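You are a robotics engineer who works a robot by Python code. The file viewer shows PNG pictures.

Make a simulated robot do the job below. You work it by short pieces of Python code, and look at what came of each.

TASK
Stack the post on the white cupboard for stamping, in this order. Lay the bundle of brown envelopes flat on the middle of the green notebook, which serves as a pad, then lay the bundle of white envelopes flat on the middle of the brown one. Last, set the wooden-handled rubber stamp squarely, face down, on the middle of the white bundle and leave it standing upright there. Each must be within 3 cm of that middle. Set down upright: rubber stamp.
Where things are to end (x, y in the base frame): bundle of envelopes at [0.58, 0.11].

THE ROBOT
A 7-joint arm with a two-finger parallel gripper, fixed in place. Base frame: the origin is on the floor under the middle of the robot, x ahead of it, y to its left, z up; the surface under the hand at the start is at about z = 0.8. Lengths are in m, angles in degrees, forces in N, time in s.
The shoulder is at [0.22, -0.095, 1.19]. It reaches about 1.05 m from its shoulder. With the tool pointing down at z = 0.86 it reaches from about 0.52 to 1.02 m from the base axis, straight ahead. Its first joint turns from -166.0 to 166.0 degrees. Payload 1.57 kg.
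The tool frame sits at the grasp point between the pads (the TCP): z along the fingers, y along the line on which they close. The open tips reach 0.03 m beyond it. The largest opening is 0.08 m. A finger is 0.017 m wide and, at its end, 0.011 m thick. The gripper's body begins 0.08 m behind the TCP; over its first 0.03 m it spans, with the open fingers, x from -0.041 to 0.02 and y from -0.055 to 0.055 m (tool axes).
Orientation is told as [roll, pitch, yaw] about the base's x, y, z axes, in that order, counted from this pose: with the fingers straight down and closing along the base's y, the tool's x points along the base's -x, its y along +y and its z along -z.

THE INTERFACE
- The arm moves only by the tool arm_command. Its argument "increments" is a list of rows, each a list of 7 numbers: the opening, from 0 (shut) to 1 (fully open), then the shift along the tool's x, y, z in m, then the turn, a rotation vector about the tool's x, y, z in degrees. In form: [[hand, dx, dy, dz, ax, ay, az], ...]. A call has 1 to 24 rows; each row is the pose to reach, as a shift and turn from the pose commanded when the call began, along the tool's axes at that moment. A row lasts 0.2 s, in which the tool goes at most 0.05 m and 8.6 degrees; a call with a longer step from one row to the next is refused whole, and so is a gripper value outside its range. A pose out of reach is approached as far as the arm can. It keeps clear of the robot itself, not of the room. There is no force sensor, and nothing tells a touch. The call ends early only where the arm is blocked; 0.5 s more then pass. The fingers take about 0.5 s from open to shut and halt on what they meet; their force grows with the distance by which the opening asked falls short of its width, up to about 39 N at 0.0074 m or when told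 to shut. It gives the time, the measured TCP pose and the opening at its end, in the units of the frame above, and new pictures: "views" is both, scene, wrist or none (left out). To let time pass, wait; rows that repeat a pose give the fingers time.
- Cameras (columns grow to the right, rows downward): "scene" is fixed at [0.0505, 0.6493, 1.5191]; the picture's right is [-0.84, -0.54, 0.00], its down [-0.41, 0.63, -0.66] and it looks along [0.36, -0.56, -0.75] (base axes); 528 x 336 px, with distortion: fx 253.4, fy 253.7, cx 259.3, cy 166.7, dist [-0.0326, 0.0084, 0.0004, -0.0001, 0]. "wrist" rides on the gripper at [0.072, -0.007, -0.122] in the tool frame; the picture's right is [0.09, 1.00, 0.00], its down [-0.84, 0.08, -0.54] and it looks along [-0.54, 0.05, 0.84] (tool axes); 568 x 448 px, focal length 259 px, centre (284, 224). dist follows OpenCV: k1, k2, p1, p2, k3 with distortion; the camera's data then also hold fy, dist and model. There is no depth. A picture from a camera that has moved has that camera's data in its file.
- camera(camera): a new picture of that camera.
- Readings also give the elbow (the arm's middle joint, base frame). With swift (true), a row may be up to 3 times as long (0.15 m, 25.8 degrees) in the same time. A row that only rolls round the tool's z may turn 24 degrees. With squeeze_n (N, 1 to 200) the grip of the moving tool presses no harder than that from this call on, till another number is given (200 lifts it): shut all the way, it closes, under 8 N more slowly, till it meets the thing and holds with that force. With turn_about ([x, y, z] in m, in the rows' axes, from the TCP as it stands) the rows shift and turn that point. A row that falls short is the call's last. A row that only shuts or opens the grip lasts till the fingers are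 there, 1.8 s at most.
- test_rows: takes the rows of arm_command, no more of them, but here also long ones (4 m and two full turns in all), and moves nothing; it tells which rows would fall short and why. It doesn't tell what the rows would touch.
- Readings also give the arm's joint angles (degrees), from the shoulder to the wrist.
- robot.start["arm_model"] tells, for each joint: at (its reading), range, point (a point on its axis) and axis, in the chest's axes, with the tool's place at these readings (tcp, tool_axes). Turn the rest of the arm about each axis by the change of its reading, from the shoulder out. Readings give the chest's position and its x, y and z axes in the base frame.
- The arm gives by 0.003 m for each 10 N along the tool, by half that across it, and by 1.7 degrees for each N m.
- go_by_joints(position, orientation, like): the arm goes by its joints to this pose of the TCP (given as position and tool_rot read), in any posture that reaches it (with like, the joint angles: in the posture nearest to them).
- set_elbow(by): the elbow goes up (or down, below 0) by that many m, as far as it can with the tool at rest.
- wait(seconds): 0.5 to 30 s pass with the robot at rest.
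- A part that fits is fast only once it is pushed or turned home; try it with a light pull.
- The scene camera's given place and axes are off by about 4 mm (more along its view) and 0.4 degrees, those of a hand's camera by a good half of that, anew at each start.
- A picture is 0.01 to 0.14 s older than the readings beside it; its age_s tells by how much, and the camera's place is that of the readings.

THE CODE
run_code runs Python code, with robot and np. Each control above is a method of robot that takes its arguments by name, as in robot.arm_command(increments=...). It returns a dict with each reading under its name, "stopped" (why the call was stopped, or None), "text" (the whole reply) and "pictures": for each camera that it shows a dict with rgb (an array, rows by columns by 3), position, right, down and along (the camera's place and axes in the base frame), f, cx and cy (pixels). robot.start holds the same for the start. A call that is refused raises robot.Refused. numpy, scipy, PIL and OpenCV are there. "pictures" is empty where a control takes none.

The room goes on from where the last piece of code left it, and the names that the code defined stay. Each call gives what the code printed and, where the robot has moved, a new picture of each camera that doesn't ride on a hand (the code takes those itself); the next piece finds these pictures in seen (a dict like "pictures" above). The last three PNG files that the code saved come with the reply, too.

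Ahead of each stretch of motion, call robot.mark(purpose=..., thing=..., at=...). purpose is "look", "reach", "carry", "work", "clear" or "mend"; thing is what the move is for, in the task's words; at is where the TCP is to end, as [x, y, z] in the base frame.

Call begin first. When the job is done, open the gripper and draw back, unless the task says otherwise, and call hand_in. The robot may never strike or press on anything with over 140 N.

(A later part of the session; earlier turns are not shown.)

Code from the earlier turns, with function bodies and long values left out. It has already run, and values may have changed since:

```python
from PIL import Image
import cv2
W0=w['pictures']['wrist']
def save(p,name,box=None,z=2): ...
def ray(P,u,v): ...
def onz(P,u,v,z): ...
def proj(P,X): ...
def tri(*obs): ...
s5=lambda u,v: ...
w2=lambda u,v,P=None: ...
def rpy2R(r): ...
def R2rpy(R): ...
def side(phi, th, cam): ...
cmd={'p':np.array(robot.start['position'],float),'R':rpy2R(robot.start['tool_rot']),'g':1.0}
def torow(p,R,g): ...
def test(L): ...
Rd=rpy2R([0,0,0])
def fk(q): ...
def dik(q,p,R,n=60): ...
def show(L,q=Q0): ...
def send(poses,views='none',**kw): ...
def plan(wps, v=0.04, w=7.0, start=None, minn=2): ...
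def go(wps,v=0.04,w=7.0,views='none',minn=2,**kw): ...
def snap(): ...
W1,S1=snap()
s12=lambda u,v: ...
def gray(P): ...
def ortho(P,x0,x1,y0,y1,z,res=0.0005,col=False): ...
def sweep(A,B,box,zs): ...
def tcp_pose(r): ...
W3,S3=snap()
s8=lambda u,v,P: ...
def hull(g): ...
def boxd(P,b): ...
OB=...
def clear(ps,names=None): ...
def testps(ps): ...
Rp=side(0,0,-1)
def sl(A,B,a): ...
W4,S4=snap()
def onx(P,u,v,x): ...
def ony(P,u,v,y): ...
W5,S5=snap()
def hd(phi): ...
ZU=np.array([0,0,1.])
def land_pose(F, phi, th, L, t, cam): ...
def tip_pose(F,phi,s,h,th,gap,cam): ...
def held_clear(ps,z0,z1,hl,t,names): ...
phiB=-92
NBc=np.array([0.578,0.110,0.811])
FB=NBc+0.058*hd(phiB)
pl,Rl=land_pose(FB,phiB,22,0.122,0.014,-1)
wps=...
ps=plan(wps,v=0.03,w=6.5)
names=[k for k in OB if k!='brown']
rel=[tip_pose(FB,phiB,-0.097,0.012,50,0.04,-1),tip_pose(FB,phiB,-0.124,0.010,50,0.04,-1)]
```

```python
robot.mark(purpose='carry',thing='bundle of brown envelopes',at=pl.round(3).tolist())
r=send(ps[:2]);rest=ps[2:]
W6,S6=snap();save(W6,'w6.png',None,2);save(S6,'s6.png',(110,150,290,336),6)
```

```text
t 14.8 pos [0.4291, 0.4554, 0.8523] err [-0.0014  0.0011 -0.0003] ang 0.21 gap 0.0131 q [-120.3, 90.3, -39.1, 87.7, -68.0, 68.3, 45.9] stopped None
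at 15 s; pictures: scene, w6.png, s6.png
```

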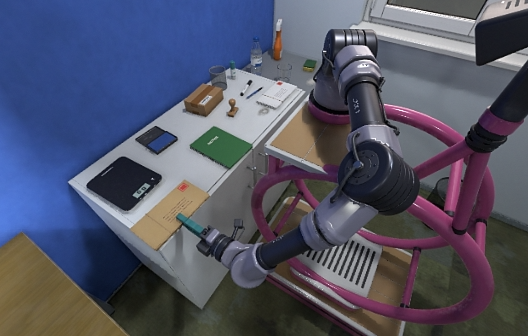

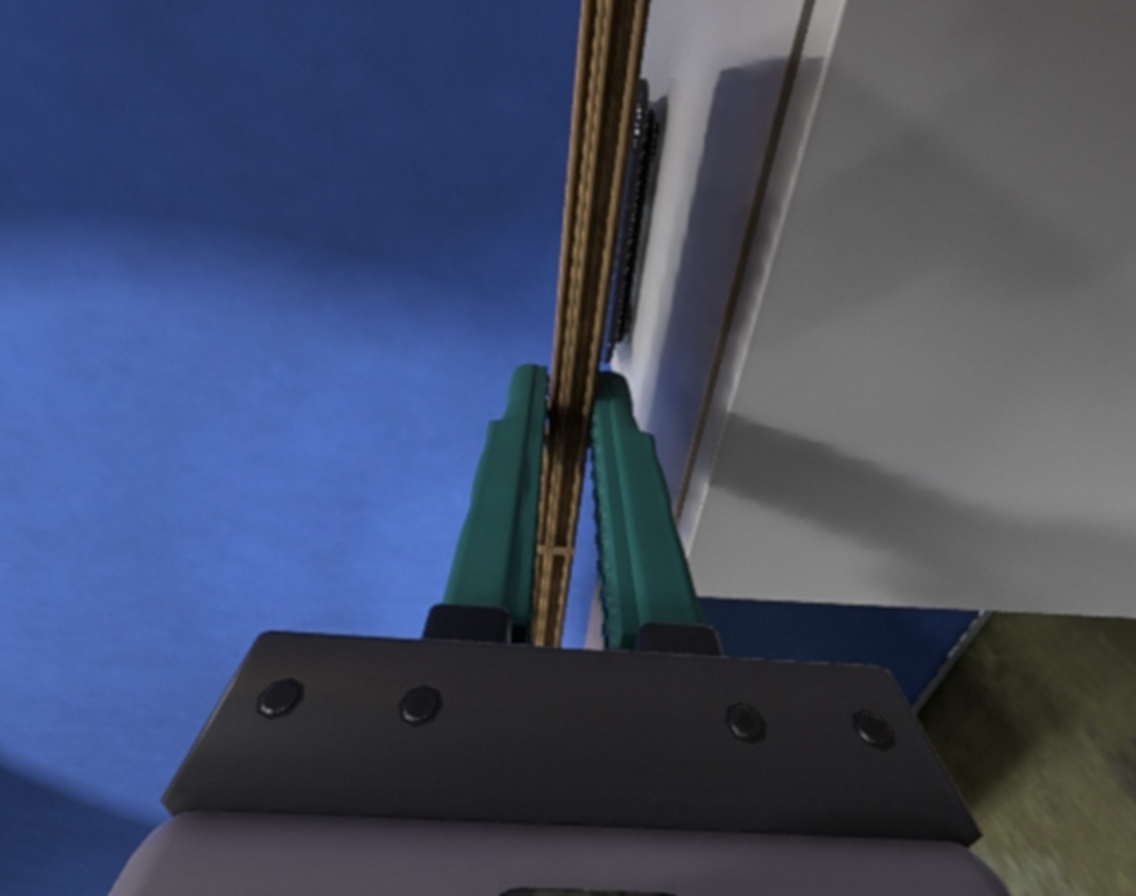

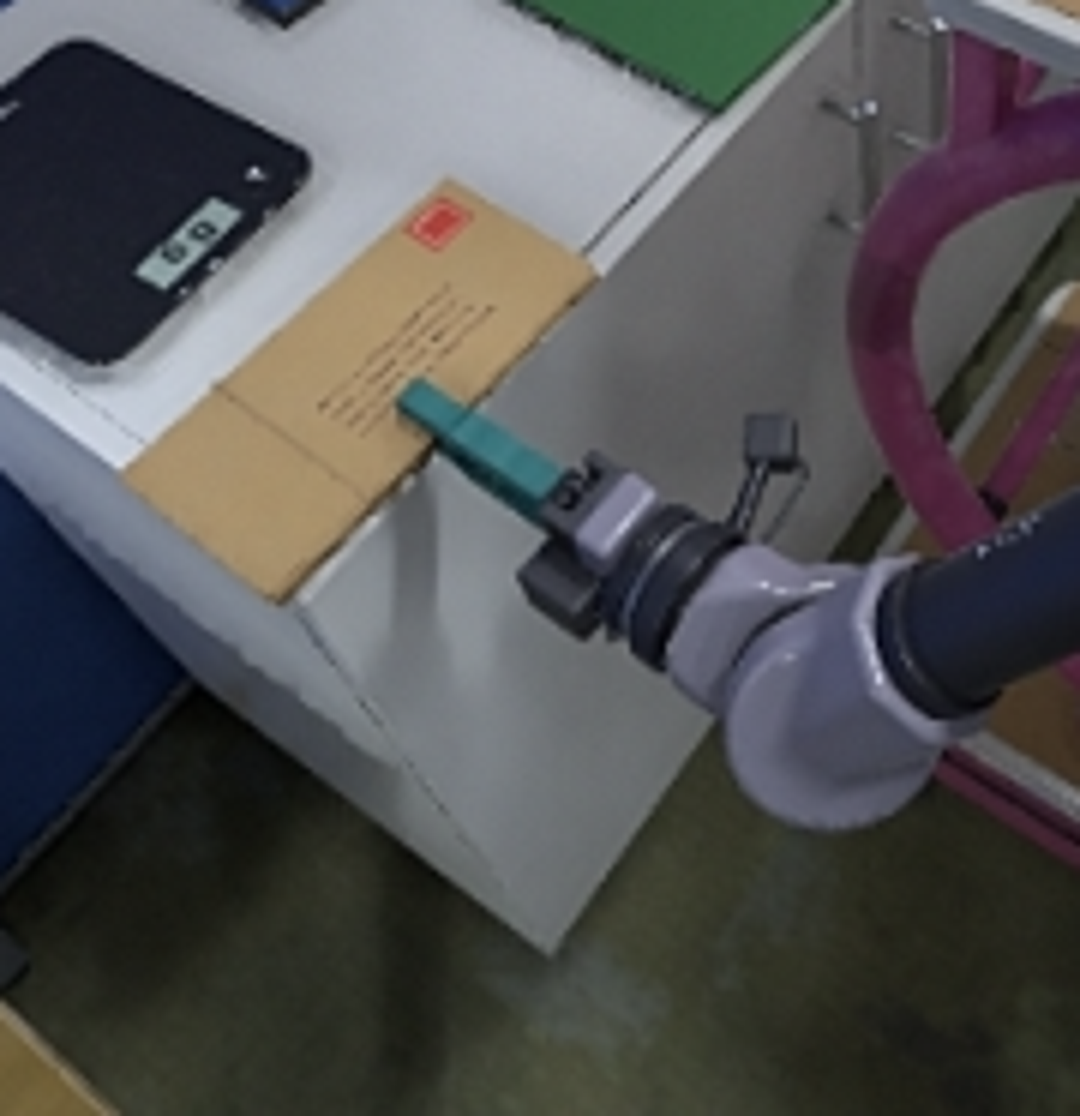

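```python
r=send(rest)
W7,S7=snap();save(W7,'w7.png',None,2)
def overlay(P,polys,name,box,z):
    im=np.array(Image.fromarray(P['rgb']).crop(box).resize(((box[2]-box[0])*z,(box[3]-box[1])*z),Image.BICUBIC))
    for X,c in polys:
        uv=((proj(P,X)+.5-np.array(box[:2]))*z).round().astype(np.int32);cv2.polylines(im,[uv],True,c,1,cv2.LINE_AA)
    Image.fromarray(im).save(name)
def held_poly(r,z0,z1,hl,y):
    p,R=tcp_pose(r);return np.array([p+R@np.array([x,y,z]) for x,z in((-hl,z0),(hl,z0),(hl,z1),(-hl,z1))])
up=np.sign(cmd['R'][2,1])
overlay(S7,[(held_poly(r,0.008,0.122,0.113,0.007*up),(255,0,0))],'s7.png',(150,70,290,200),8)
```

```text
t 18.2 pos [0.577, 0.1629, 0.889] err [-0.0028  0.0004  0.0008] ang 0.24 gap 0.0131 q [-75.4, 74.0, -33.4, 91.9, -33.4, 91.0, 26.3] stopped None
at 18 s; pictures: scene, w7.png, s7.png
```

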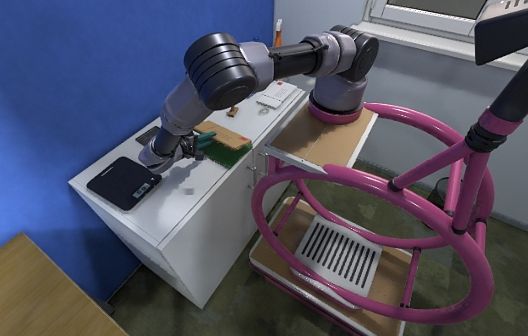

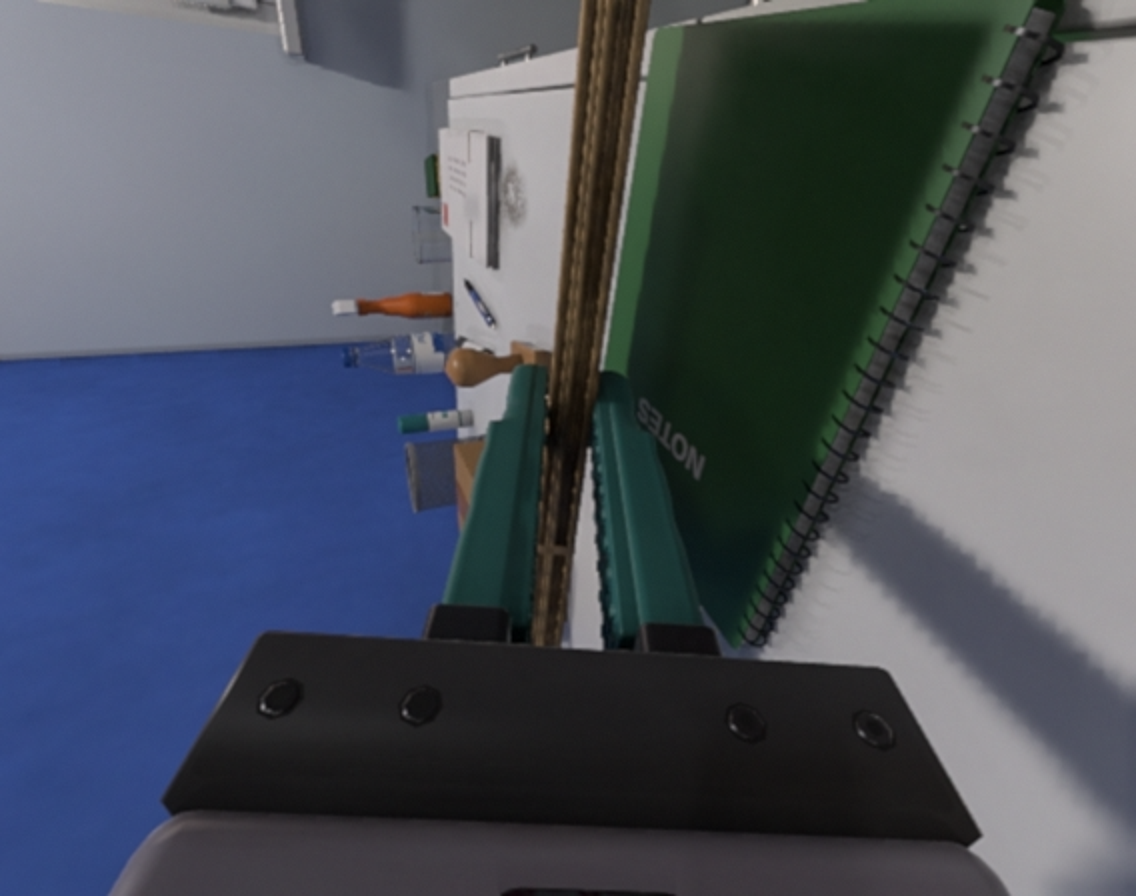

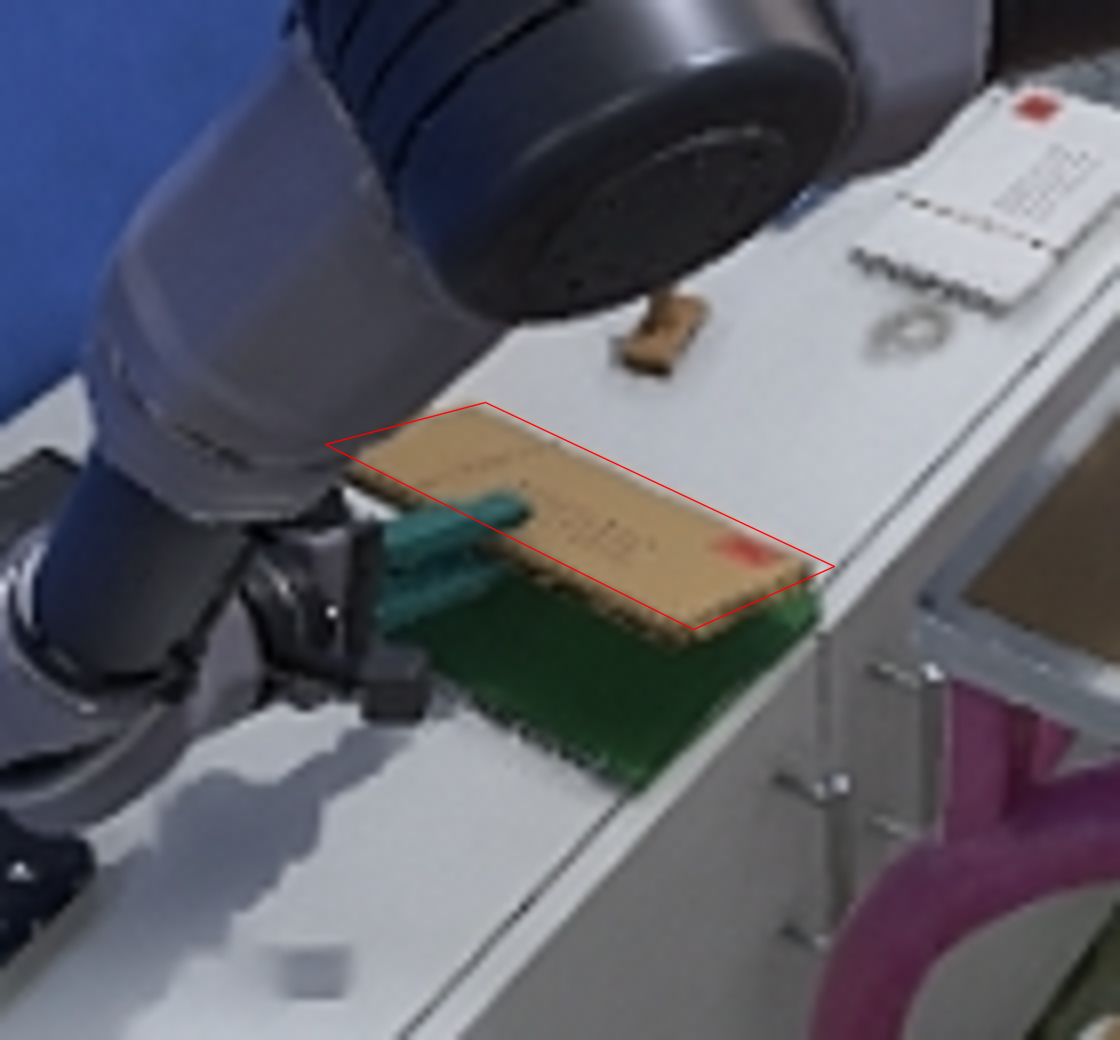

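```python
print(tri(w2(736,646,W7),w2(159,359,W1),w2(1066,427)))
print(tri(w2(655,28,W7),w2(1062,50)))
print('notes',sweep(W0,W7,(0.61,0.636,0.095,0.15),np.arange(0.80,0.825,0.0005)))
print('seam',onz(*w2(1100,34,W7),0.80),onz(*w2(520,90,W7),0.80))
print('stain',tri(w2(513,193,W7),w2(604,183)))
print('white near+y top',tri(w2(489,136,W7),w2(545,93)),'far',tri(w2(487,268,W7),w2(534,297)))
print('stamp knob',tri(w2(464,367,W7),(S1,60+688/4-.5,20+328/4-.5)))
Image.fromarray(np.hstack([ortho(P,0.44,0.72,0.0,0.22,0.811,col=True) for P in (W0,W1,W7)])).save('o.png')
```

```text
(array([0.6823, 0.1774, 0.8115]), [0.0006832574518430778, 0.0008727899599285752, 0.00085319732332328])
(array([0.469 , 0.0382, 0.811 ]), [0.0003645487894220042, 0.0003645487894218811])
notes (np.float64(0.8125), np.float64(0.796))
seam [0.4836 0.1952 0.8   ] [ 0.4827 -0.1762  0.8   ]
stain (array([ 0.5534, -0.1874,  0.8001]), [0.00034404538729098, 0.0003440453872909981])
white near+y top (array([ 0.5136, -0.225 ,  0.8109]), [0.0011562890599256651, 0.001156289059925813]) far (array([ 0.6221, -0.2245,  0.8124]), [0.0008429006227610381, 0.000842900622761201])
stamp knob (array([ 0.6682, -0.0901,  0.8668]), [0.0036212013041302636, 0.003621201304130373])
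at 18 s; pictures: o.png
```

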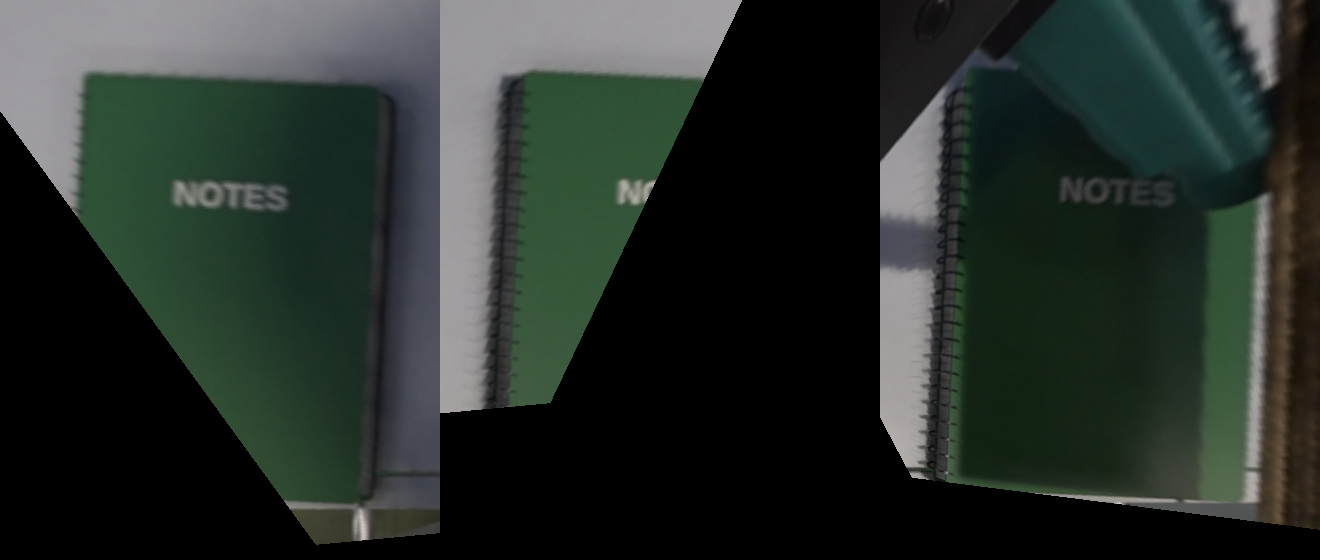

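```python
FB=np.array([0.578,0.109,0.8115])+0.058*hd(phiB)
pl,Rl=land_pose(FB-[0,0,0.001],phiB,22,0.121,0.014,-1)
ps=plan([(pl,Rl,0)],v=0.008)
r=send(ps+[(pl,Rl,0)])
robot.mark(purpose='clear',thing='bundle of brown envelopes',at=tip_pose(FB,phiB,-0.124,0.011,50,0.04,-1)[0].round(3).tolist())
r=send([(pl,Rl,0.25),(pl,Rl,0.375),(pl,Rl,0.5)])
W8,S8=snap();save(W8,'w8.png',None,2);save(S8,'s8.png',(150,70,290,200),8)
```

```text
t 19.6 pos [0.5785, 0.1619, 0.8646] err [-0.0013  0.0014  0.0023] ang 0.54 gap 0.013 q [-74.7, 76.9, -32.5, 90.0, -32.7, 90.3, 27.5] stopped None
t 21.3 pos [0.5795, 0.1616, 0.8637] err [-0.0003  0.0011  0.0014] ang 0.14 gap 0.0403 q [-74.6, 76.8, -32.4, 90.1, -32.3, 89.9, 27.7] stopped None
at 21 s; pictures: scene, w8.png, s8.png
```

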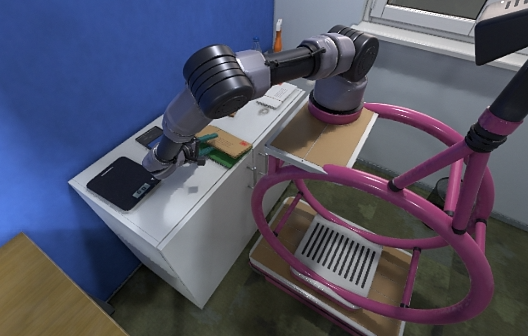

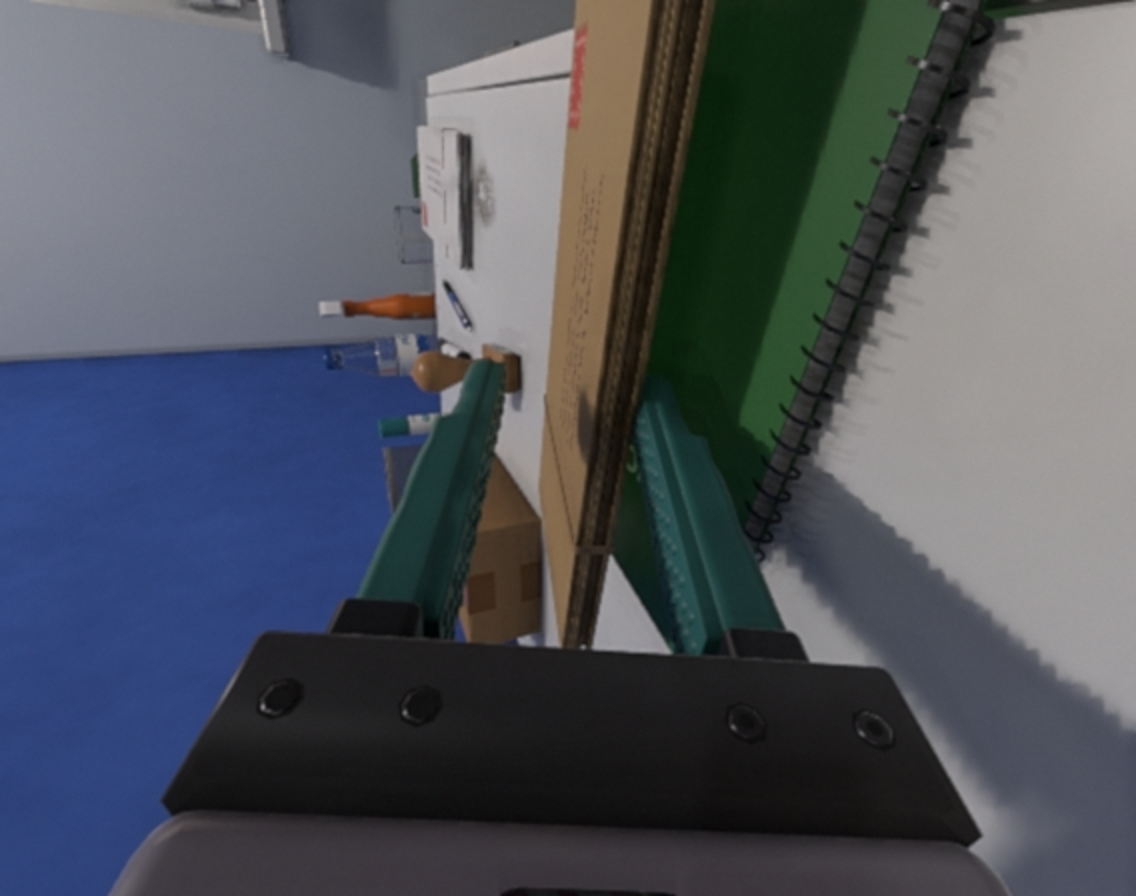

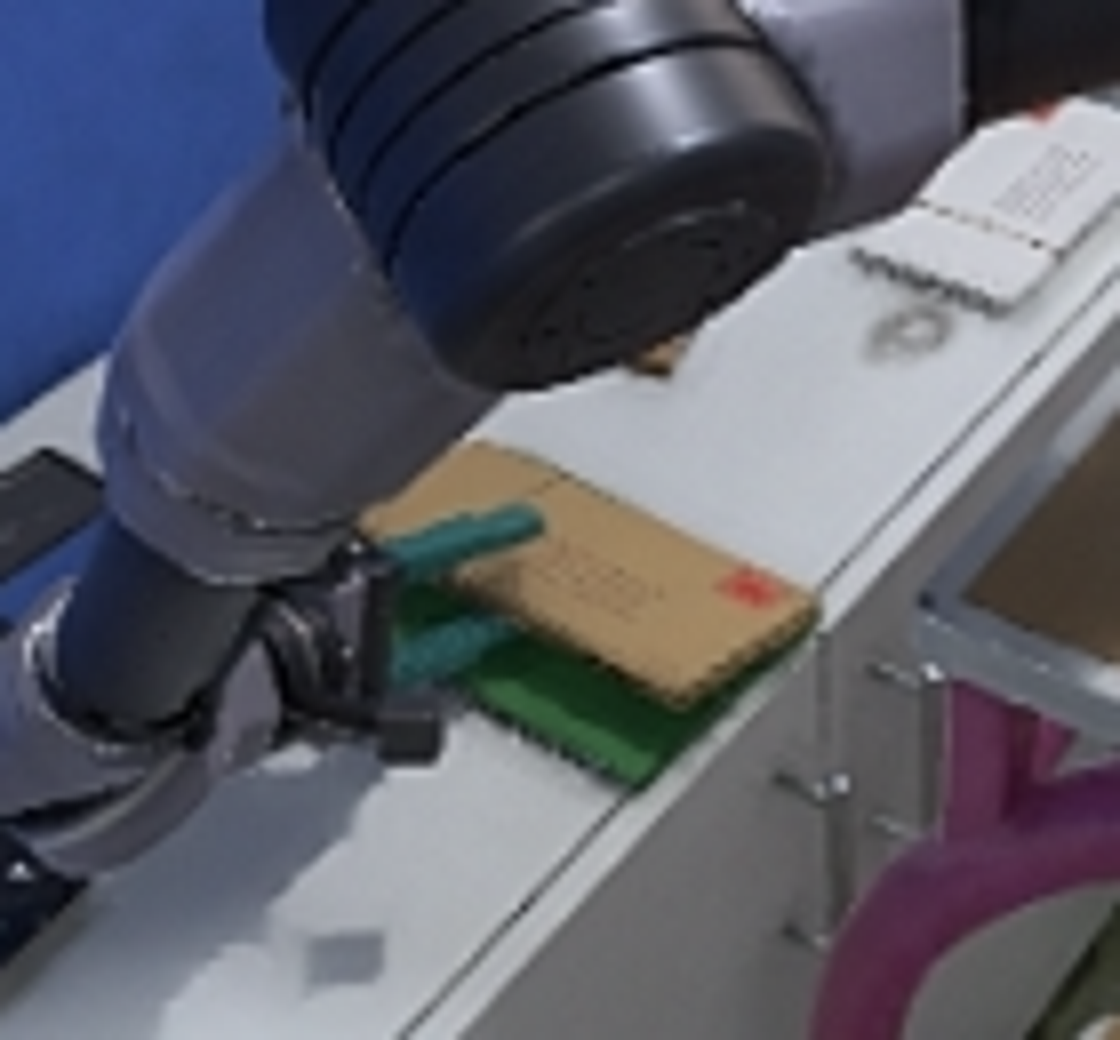

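```python
def release_path(F,phi,cam,keys,gap=0.04):
    return [tip_pose(F,phi,s,h,th,gap,cam) for s,h,th in keys]
p,R=tcp_pose(r);n=np.sin(np.radians(22))*hd(phiB)+np.cos(np.radians(22))*ZU;T=p+0.03*R[:,2]-0.02*n;print((T-FB)@hd(phiB),T[2]-FB[2])
keys=[(-0.090,0.019,27),(-0.091,0.016,33),(-0.092,0.0135,39),(-0.095,0.0115,45),(-0.099,0.0105,50),(-0.105,0.010,50),(-0.111,0.010,50),(-0.117,0.010,50),(-0.123,0.010,50)]
ps=release_path(FB,phiB,-1,keys);clear(ps,['nb','cup'])
r=send(ps)
W9,S9=snap();save(W9,'w9.png',None,2);save(S9,'s9.png',(150,70,290,200),8)
```

```text
-0.09027739339286092 0.022466689431389963
0 [0.58  0.159 0.862] 0.5 [('nb', 0.009), ('cup', 0.021)]
1 [0.58  0.156 0.861] 0.5 [('nb', 0.006), ('cup', 0.018)]
2 [0.58  0.154 0.859] 0.5 [('nb', 0.004), ('cup', 0.016)]
3 [0.58  0.153 0.858] 0.5 [('nb', 0.003), ('cup', 0.015)]
4 [0.58  0.154 0.858] 0.5 [('nb', 0.003), ('cup', 0.015)]
5 [0.58  0.16  0.857] 0.5 [('nb', 0.002), ('cup', 0.014)]
6 [0.58  0.166 0.857] 0.5 [('nb', 0.002), ('cup', 0.014)]
7 [0.58  0.172 0.857] 0.5 [('nb', 0.002), ('cup', 0.014)]
8 [0.58  0.178 0.857] 0.5 [('nb', 0.002), ('cup', 0.014)]
t 26.0 pos [0.5797, 0.1787, 0.8591] err [-0.0007  0.0008  0.0018] ang 0.1 gap 0.0402 q [-69.8, 62.9, -27.7, 102.8, -14.9, 58.8, 34.6] stopped None
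at 26 s; pictures: scene, w9.png, s9.png
```

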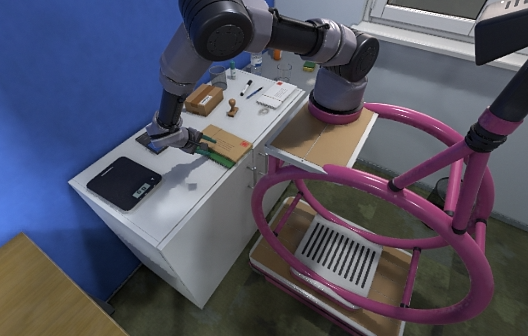

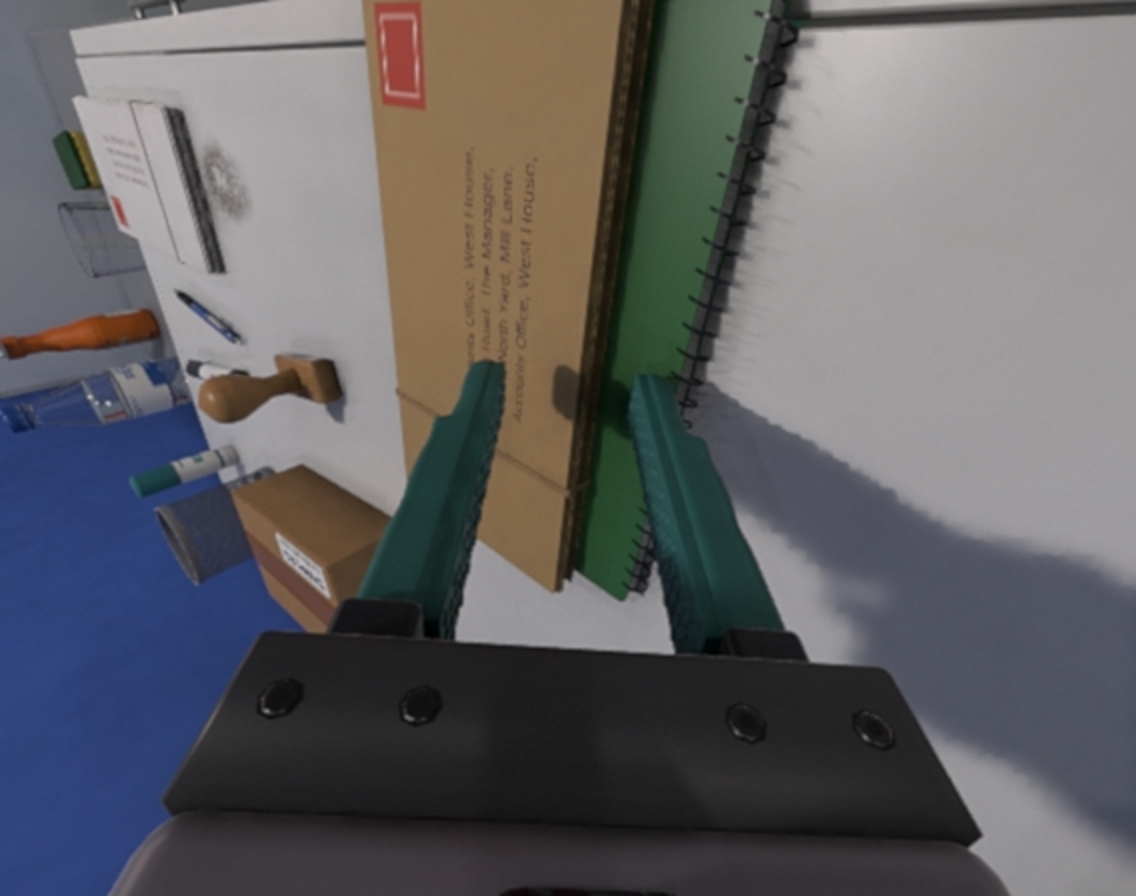

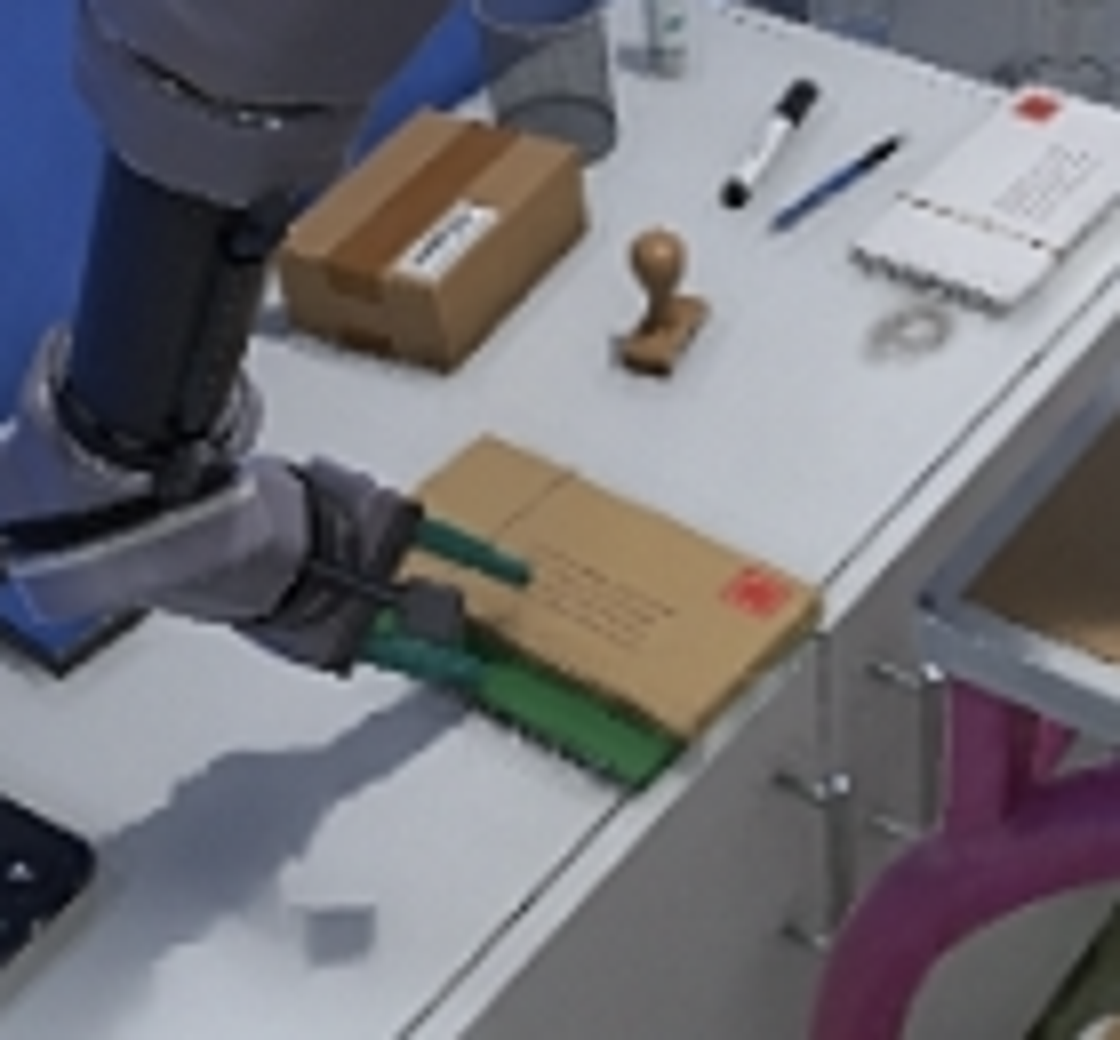

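```python
Image.fromarray(np.hstack([ortho(P,0.44,0.72,0.0,0.22,0.8255,col=True) for P in (W9,S9)])).save('o.png')
for a in [(556,590),(366,0),(390,300),(405,460),(620,0),(590,290)]: print(a,onz(*w2(*a,W9),0.8255))
s8b=lambda u,v,P:(P,150+u/8-.5,70+v/8-.5)
for a in [(488,434),(820,596),(683,727)]: print('sc',onz(*s8b(*a,S9),0.8255))
print('white')
for a in [(545,93),(534,297),(113,42),(180,266)]: print(onz(*w2(*a),0.812))
print('pen',onz(*w2(333,339),0.804),onz(*w2(533,373),0.804))
print('knob',tri(w2(222,398,W9),w2(464,367,W7),w2(432,371,W8),s8b(657,257,S9)))
print('gray',[onz(*w2(*a,W9),0.772) for a in [(30,33),(70,32),(45,100)]])
save(W9,'w9.png',(0,0,200,240),5)
```

```text
(556, 590) [0.6847 0.1523 0.8255]
(366, 0) [0.4747 0.0519 0.8255]
(390, 300) [0.5782 0.0456 0.8255]
(405, 460) [0.6656 0.0423 0.8255]
(620, 0) [0.4807 0.1584 0.8255]
(590, 290) [0.5497 0.1569 0.8255]
sc [0.6892 0.0426 0.8255]
sc [0.4691 0.0509 0.8255]
sc [0.4738 0.1586 0.8255]
white
[ 0.5125 -0.225   0.812 ]
[ 0.6214 -0.2246  0.812 ]
[ 0.5117 -0.4455  0.812 ]
[ 0.6228 -0.4461  0.812 ]
pen [ 0.6659 -0.3617  0.804 ] [ 0.6784 -0.2225  0.804 ]
knob (array([ 0.6655, -0.0904,  0.8657]), [0.0023171399574041275, 0.0007957801195618697, 0.0026979607513052833, 0.005748868917314981])
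gray [array([ 0.4516, -0.7208,  0.772 ]), array([ 0.456, -0.554,  0.772]), array([ 0.5175, -0.7749,  0.772 ])]
at 26 s; pictures: o.png, w9.png
```

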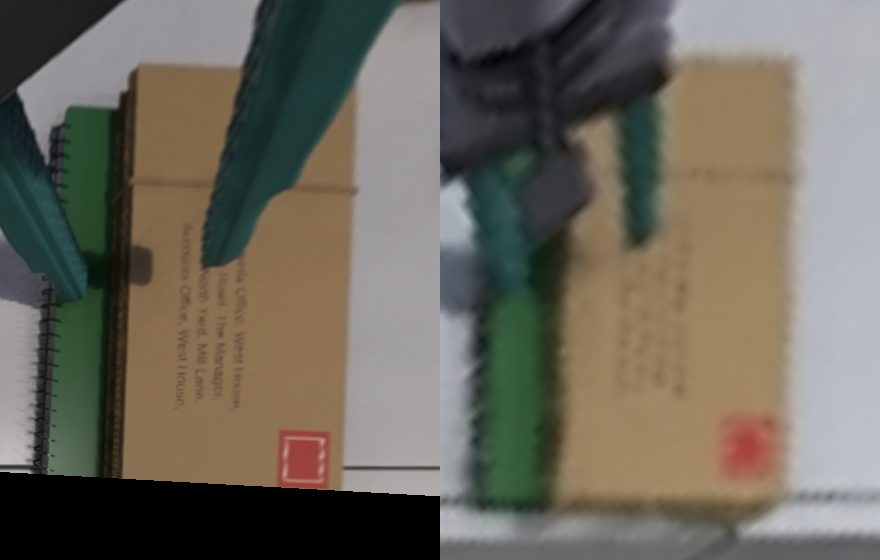

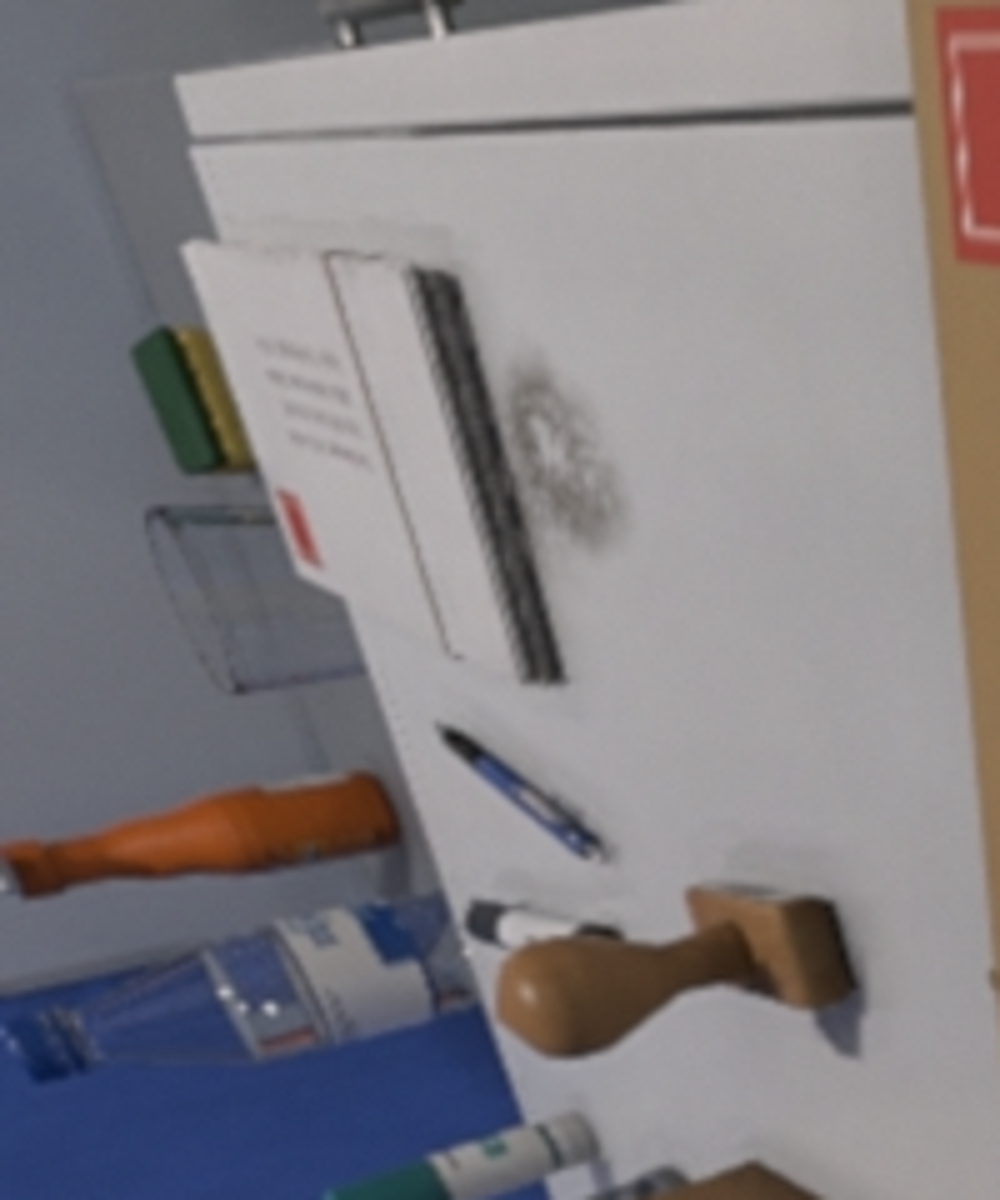

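```python
print('wall',[onz(S1,u,v,0.772) for u,v in [(290,52),(305,56),(280,50)]])
print('sill',[ony(S1,u,v,-0.75) for u,v in [(370,40),(450,58),(370,24)]])
OB['brown']=(0.467,0.688,0.042,0.16,0.8,0.8255);OB['gray']=(0.45,0.97,-1.0,-0.46,0.7,0.775)
OB['white']=(0.436,0.548,-0.446,-0.224,0.8,0.813)
qn=np.array(r['joint angles'])
pre=[([0.58,0.19,0.92],side(-92,60,-1)),([0.62,0.0,0.97],side(-90,85,-1)),([0.639,-0.335,0.9],Rd),([0.639,-0.335,0.833],Rd),([0.5575,-0.335,0.833],Rd)]
def route(cam,dphi,dy):
    Rp=side(0,0,cam);Rq=side(dphi,20,cam)
    sw=[([0.56,-0.335,0.86],Rd),([0.52,-0.335+dy/2,0.88],sl(Rd,Rq,0.3)),([0.45,-0.335+dy,0.88],sl(Rd,Rq,0.65)),([0.39,-0.335+dy/2,0.845],Rq),([0.385,-0.335,0.807],Rp),([0.429,-0.335,0.807],Rp)]
    ca=[([0.429,-0.335,0.85],Rp),([0.50,-0.31,0.92],side(25,8,cam)),([0.60,-0.2,0.96],side(60,15,cam)),([0.59,-0.03,0.96],side(85,20,cam)),([0.575,0.05,0.876],side(88,22,cam)),([0.575,0.035,0.872],side(88,50,cam))]
    return sw+ca
for cam in (1,-1):
  for dphi,dy in ((0,0),(20,0),(20,-0.04),(35,-0.04)):
    L=pre+route(cam,dphi,dy);print(cam,dphi,dy,test(L)['text'])
show(pre+route(1,20,-0.04),qn)
```

```text
wall [array([ 0.7794, -0.8609,  0.772 ]), array([ 0.671 , -0.8626,  0.772 ]), array([ 0.8496, -0.851 ,  0.772 ])]
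sill [array([ 0.2885, -0.75  ,  0.9967]), array([-0.0754, -0.75  ,  1.0015]), array([ 0.3111, -0.75  ,  1.0674])]
1 0 0 every row is in reach
1 20 0 every row is in reach
1 20 -0.04 every row is in reach
1 35 -0.04 every row is in reach
-1 0 0 would fall short: row 8, 9, 10, 11, 12, 13, 14, 15, 16, 17 (row 8: joint 4 at its end (1 is at the shoulder); short by 0.072 m and 39.0 degrees; another posture of the arm reaches the last pose)
-1 20 0 would fall short: row 8, 9, 10, 11, 12, 13, 14 (row 8: joint 4 at its end (1 is at the shoulder); short by 0.071 m and 44.0 degrees; another posture of the arm reaches the last pose)
-1 20 -0.04 would fall short: row 8, 9 (row 8: joint 4 at its end (1 is at the shoulder); short by 0.061 m and 36.0 degrees; another posture of the arm reaches the last pose)
-1 35 -0.04 every row is in reach
[0.58 0.19 0.92] [-68.  51. -27. 109. -12.  54.  32.] 0.0 elb [0.37 0.23 1.43] w [0.58 0.3  1.11]
[0.62 0.   0.97] [-28.  31. -13. 131.  -0.  24.   5.] 0.0 elb [0.45 0.01 1.54] w [0.62 0.02 1.19]
[ 0.64 -0.34  0.9 ] [ 30.  43.   1. 119.  -7.  21. -34.] 0.0 elb [ 0.5  -0.26  1.48] w [ 0.64 -0.33  1.13]
[ 0.64 -0.34  0.83] [ 30.  52.   0. 117.  -5.  13. -32.] 0.0 elb [ 0.54 -0.28  1.43] w [ 0.64 -0.33  1.06]
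[ 0.56 -0.34  0.83] [ 36.  49.   0. 128.  -5.   3. -32.] 0.0 elb [ 0.51 -0.3   1.44] w [ 0.56 -0.33  1.06]
[ 0.56 -0.34  0.86] [ 36.  46.   1. 129.  -6.   6. -33.] 0.0 elb [ 0.5  -0.29  1.46] w [ 0.56 -0.33  1.09]
[ 0.52 -0.36  0.88] [ 79.  50.  29. 131.  -3.  10. -41.] 0.0 elb [ 0.31 -0.44  1.44] w [ 0.46 -0.42  1.09]
[ 0.45 -0.38  0.88] [116.  67.  43. 131.  -3.  19. -51.] 0.0 elb [ 0.07 -0.48  1.33] w [ 0.31 -0.47  1.03]
[ 0.39 -0.36  0.84] [140.  87.  40. 129.  -1.  29. -58.] 0.0 elb [-0.1  -0.39  1.18] w [ 0.19 -0.43  0.92]
[ 0.38 -0.34  0.81] [164. 110.  34. 125.  -3.  35. -72.] 0.0 elb [-0.15 -0.23  1.01] w [ 0.16 -0.33  0.81]
[ 0.43 -0.34  0.81] [161. 115.  36. 125.  -1.  28. -70.] 0.0 elb [-0.13 -0.24  0.98] w [ 0.2  -0.33  0.81]
[ 0.43 -0.34  0.85] [161. 112.  38. 131.   1.  24. -68.] 0.0 elb [-0.14 -0.25  1.  ] w [ 0.2  -0.33  0.85]
[ 0.5  -0.31  0.92] [133.  95.  50. 134.   5.  24. -55.] 0.0 elb [-0.05 -0.43  1.12] w [ 0.3  -0.4   0.95]
[ 0.6  -0.2   0.96] [ 97.  82.  56. 128.   2.  35. -47.] 0.0 elb [ 0.2  -0.53  1.23] w [ 0.49 -0.39  1.02]
[ 0.59 -0.03  0.96] [ 73.  79.  56. 132.   0.  30. -42.] 0.0 elb [ 0.38 -0.5   1.25] w [ 0.57 -0.24  1.04]
[0.57 0.05 0.88] [ 62.  89.  50. 130.   1.  16. -42.] 0.0 elb [ 0.45 -0.46  1.17] w [ 0.57 -0.16  0.96]
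[0.57 0.04 0.87] [ 43.  65.  44. 137.  13.  -3. -27.] 0.0 elb [ 0.54 -0.35  1.34] w [ 0.57 -0.11  1.04]
at 26 s; pictures: scene
```

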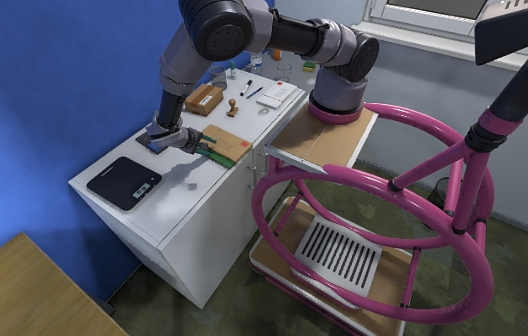

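```python
OB['white']=(0.511,0.623,-0.446,-0.224,0.8,0.813);OB['pen']=(0.661,0.685,-0.365,-0.22,0.8,0.81);OB['cupm']=(0.82,0.92,-0.29,-0.19,0.8,0.91)
Rc=cmd['R']
wps=[([0.581,0.183,0.89],sl(Rc,Rd,0.05),0.55),([0.595,0.12,0.945],sl(Rc,Rd,0.35),0.7),([0.615,-0.09,0.965],sl(Rc,Rd,0.9),1),([0.635,-0.28,0.935],Rd,1),([0.638,-0.335,0.875],Rd,1)]
ps=plan(wps,v=0.042,w=7.5);clear(ps);testps(ps)
```

```text
0 [0.581 0.183 0.881] 0.53 [('nb', 0.026), ('brown', 0.028)]
1 [0.585 0.168 0.917] 0.61 [('brown', 0.052), ('nb', 0.061)]
2 [0.592 0.135 0.94 ] 0.67 [('brown', 0.07), ('nb', 0.083)]
3 [0.598 0.096 0.95 ] 0.75 [('brown', 0.081), ('nb', 0.094)]
4 [0.602 0.056 0.956] 0.83 [('stamp', 0.086), ('brown', 0.088)]
5 [0.606 0.016 0.96 ] 0.9 [('stamp', 0.067), ('brown', 0.094)]
6 [ 0.609 -0.025  0.963] 0.96 [('stamp', 0.062), ('brown', 0.102)]
7 [ 0.613 -0.065  0.965] 0.99 [('stamp', 0.055), ('brown', 0.12)]
8 [ 0.617 -0.106  0.965] 1.0 [('stamp', 0.051), ('cup', 0.132)]
9 [ 0.621 -0.146  0.962] 1.0 [('stamp', 0.047), ('white', 0.124)]
10 [ 0.626 -0.187  0.957] 1.0 [('stamp', 0.042), ('white', 0.116)]
11 [ 0.63  -0.226  0.95 ] 1.0 [('stamp', 0.054), ('white', 0.108)]
12 [ 0.634 -0.266  0.94 ] 1.0 [('stamp', 0.084), ('white', 0.097)]
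13 [ 0.636 -0.301  0.921] 1.0 [('white', 0.078), ('pen', 0.082)]
14 [ 0.638 -0.326  0.889] 1.0 [('white', 0.046), ('pen', 0.051)]
15 [ 0.638 -0.335  0.875] 1 [('white', 0.033), ('pen', 0.038)]
every row is in reach
at 26 s; pictures: scene
```

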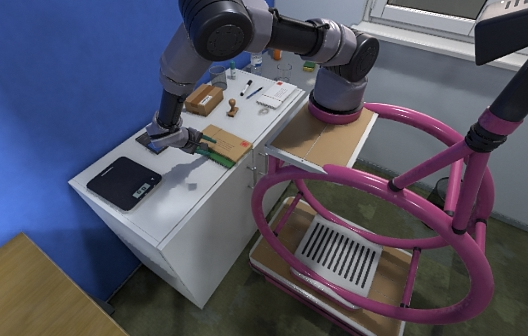

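```python
robot.mark(purpose='reach',thing='bundle of white envelopes',at=[0.636,-0.335,0.833])
r=send(ps)
W10,S10=snap();save(W10,'w10.png',None,2);save(S10,'s10.png',(170,50,320,190),7)
Image.fromarray(np.hstack([ortho(W10,0.48,0.72,-0.47,-0.2,0.812,col=True),ortho(W0,0.48,0.72,-0.47,-0.2,0.812,col=True)])).save('o.png')
```

```text
t 30.2 pos [0.6366, -0.3337, 0.8753] err [-0.0014  0.0013  0.0003] ang 0.17 gap 0.0791 q [30.1, 45.8, 0.4, 119.1, -5.8, 17.2, -32.8] stopped None
at 30 s; pictures: scene, w10.png, s10.png, o.png
```

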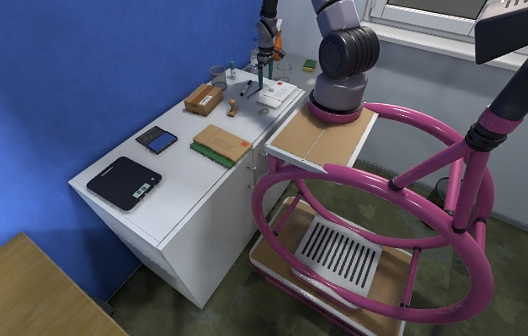

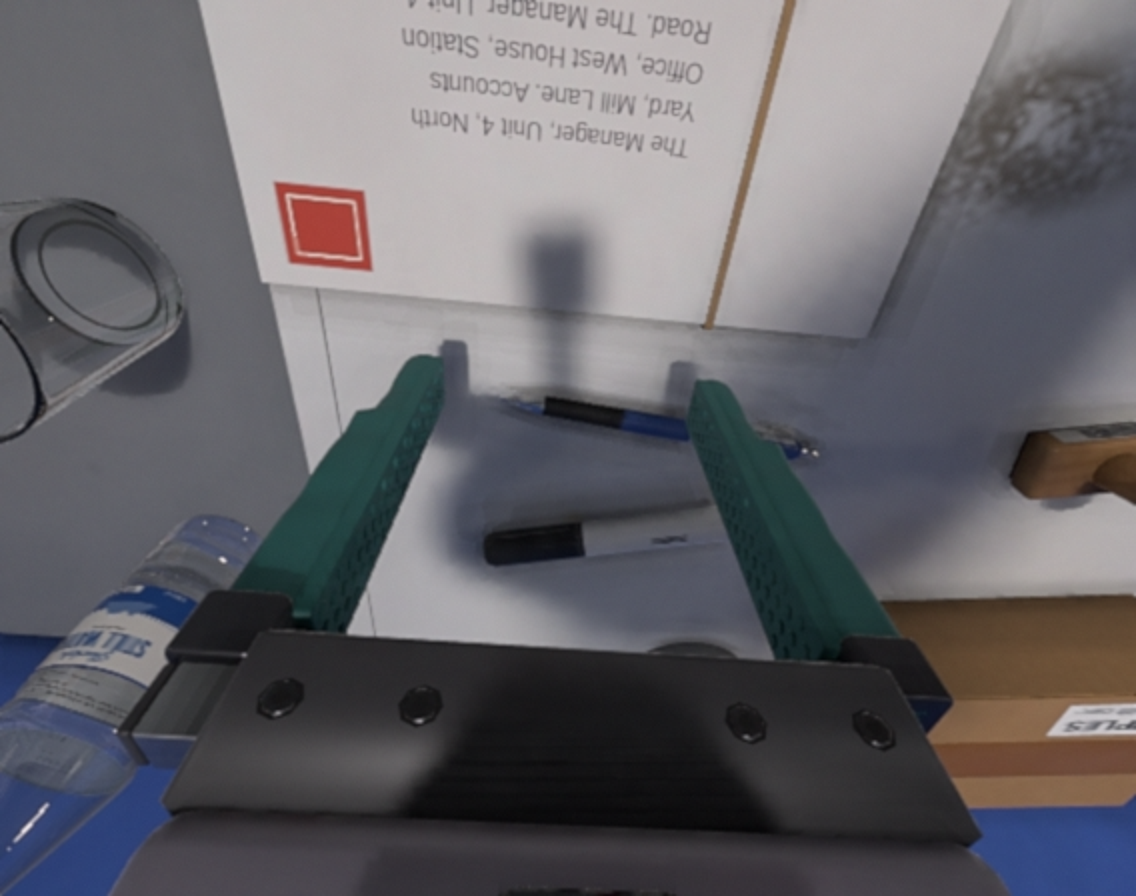

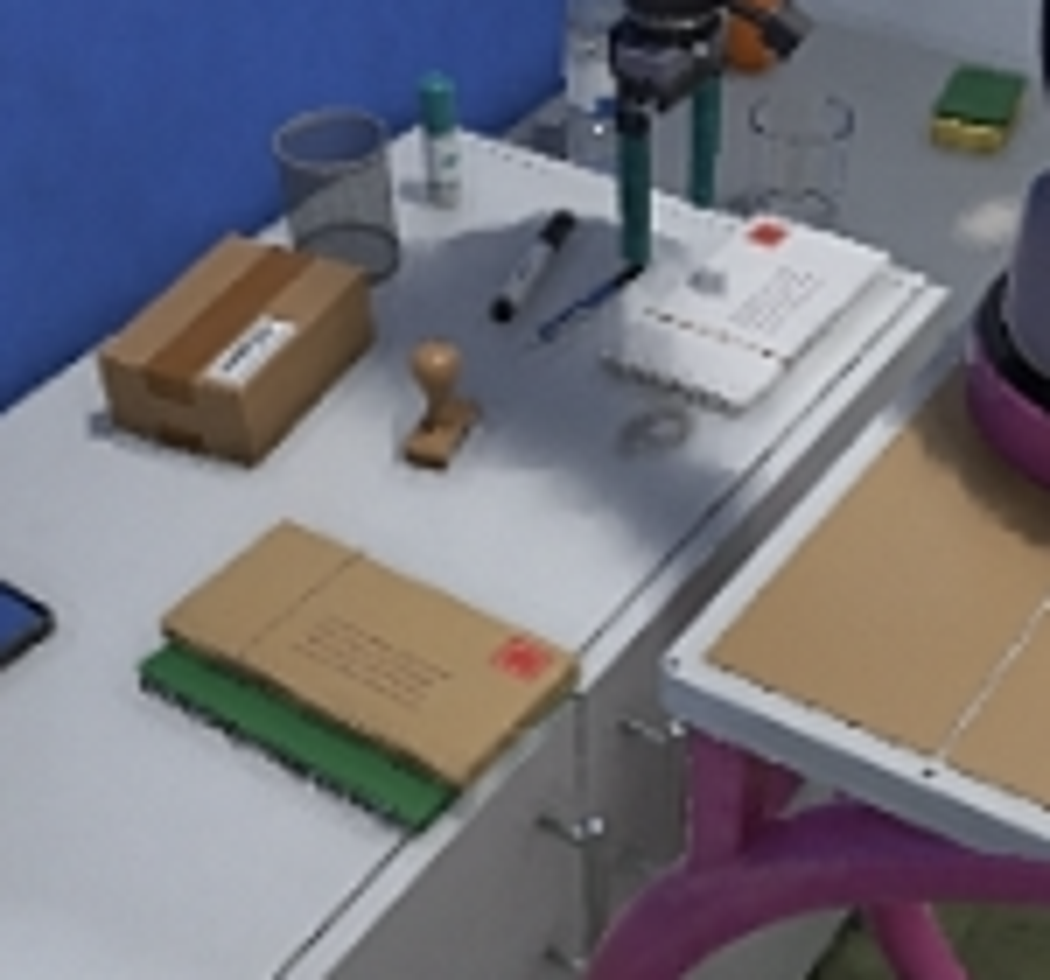

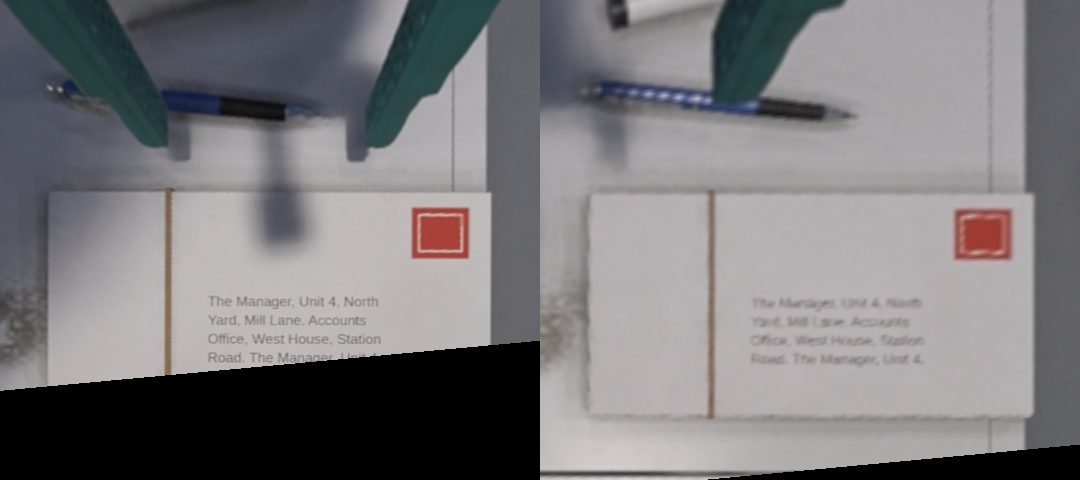

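```python
robot.mark(purpose='work',thing='bundle of white envelopes',at=[0.5575,-0.335,0.833])
ps=plan([([0.6405,-0.335,0.845],Rd,1),([0.6385,-0.335,0.833],Rd,1)],v=0.02)
ps+=plan([([0.5575,-0.335,0.833],Rd,1)],v=0.011,start=ps[-1])
testps(ps)
r=send(ps)
W11,S11=snap();save(W11,'w11.png',None,2);save(S11,'s11.png',(220,50,330,140),10)
for_check=ortho(W11,0.44,0.62,-0.47,-0.2,0.812,col=True);Image.fromarray(for_check).save('o.png')
```

```text
every row is in reach
t 33.2 pos [0.5568, -0.3338, 0.8347] err [-0.0007  0.0012  0.0017] ang 0.14 gap 0.0792 q [35.4, 49.1, 0.2, 128.7, -4.9, 2.4, -31.6] stopped None
at 33 s; pictures: scene, w11.png, s11.png, o.png
```

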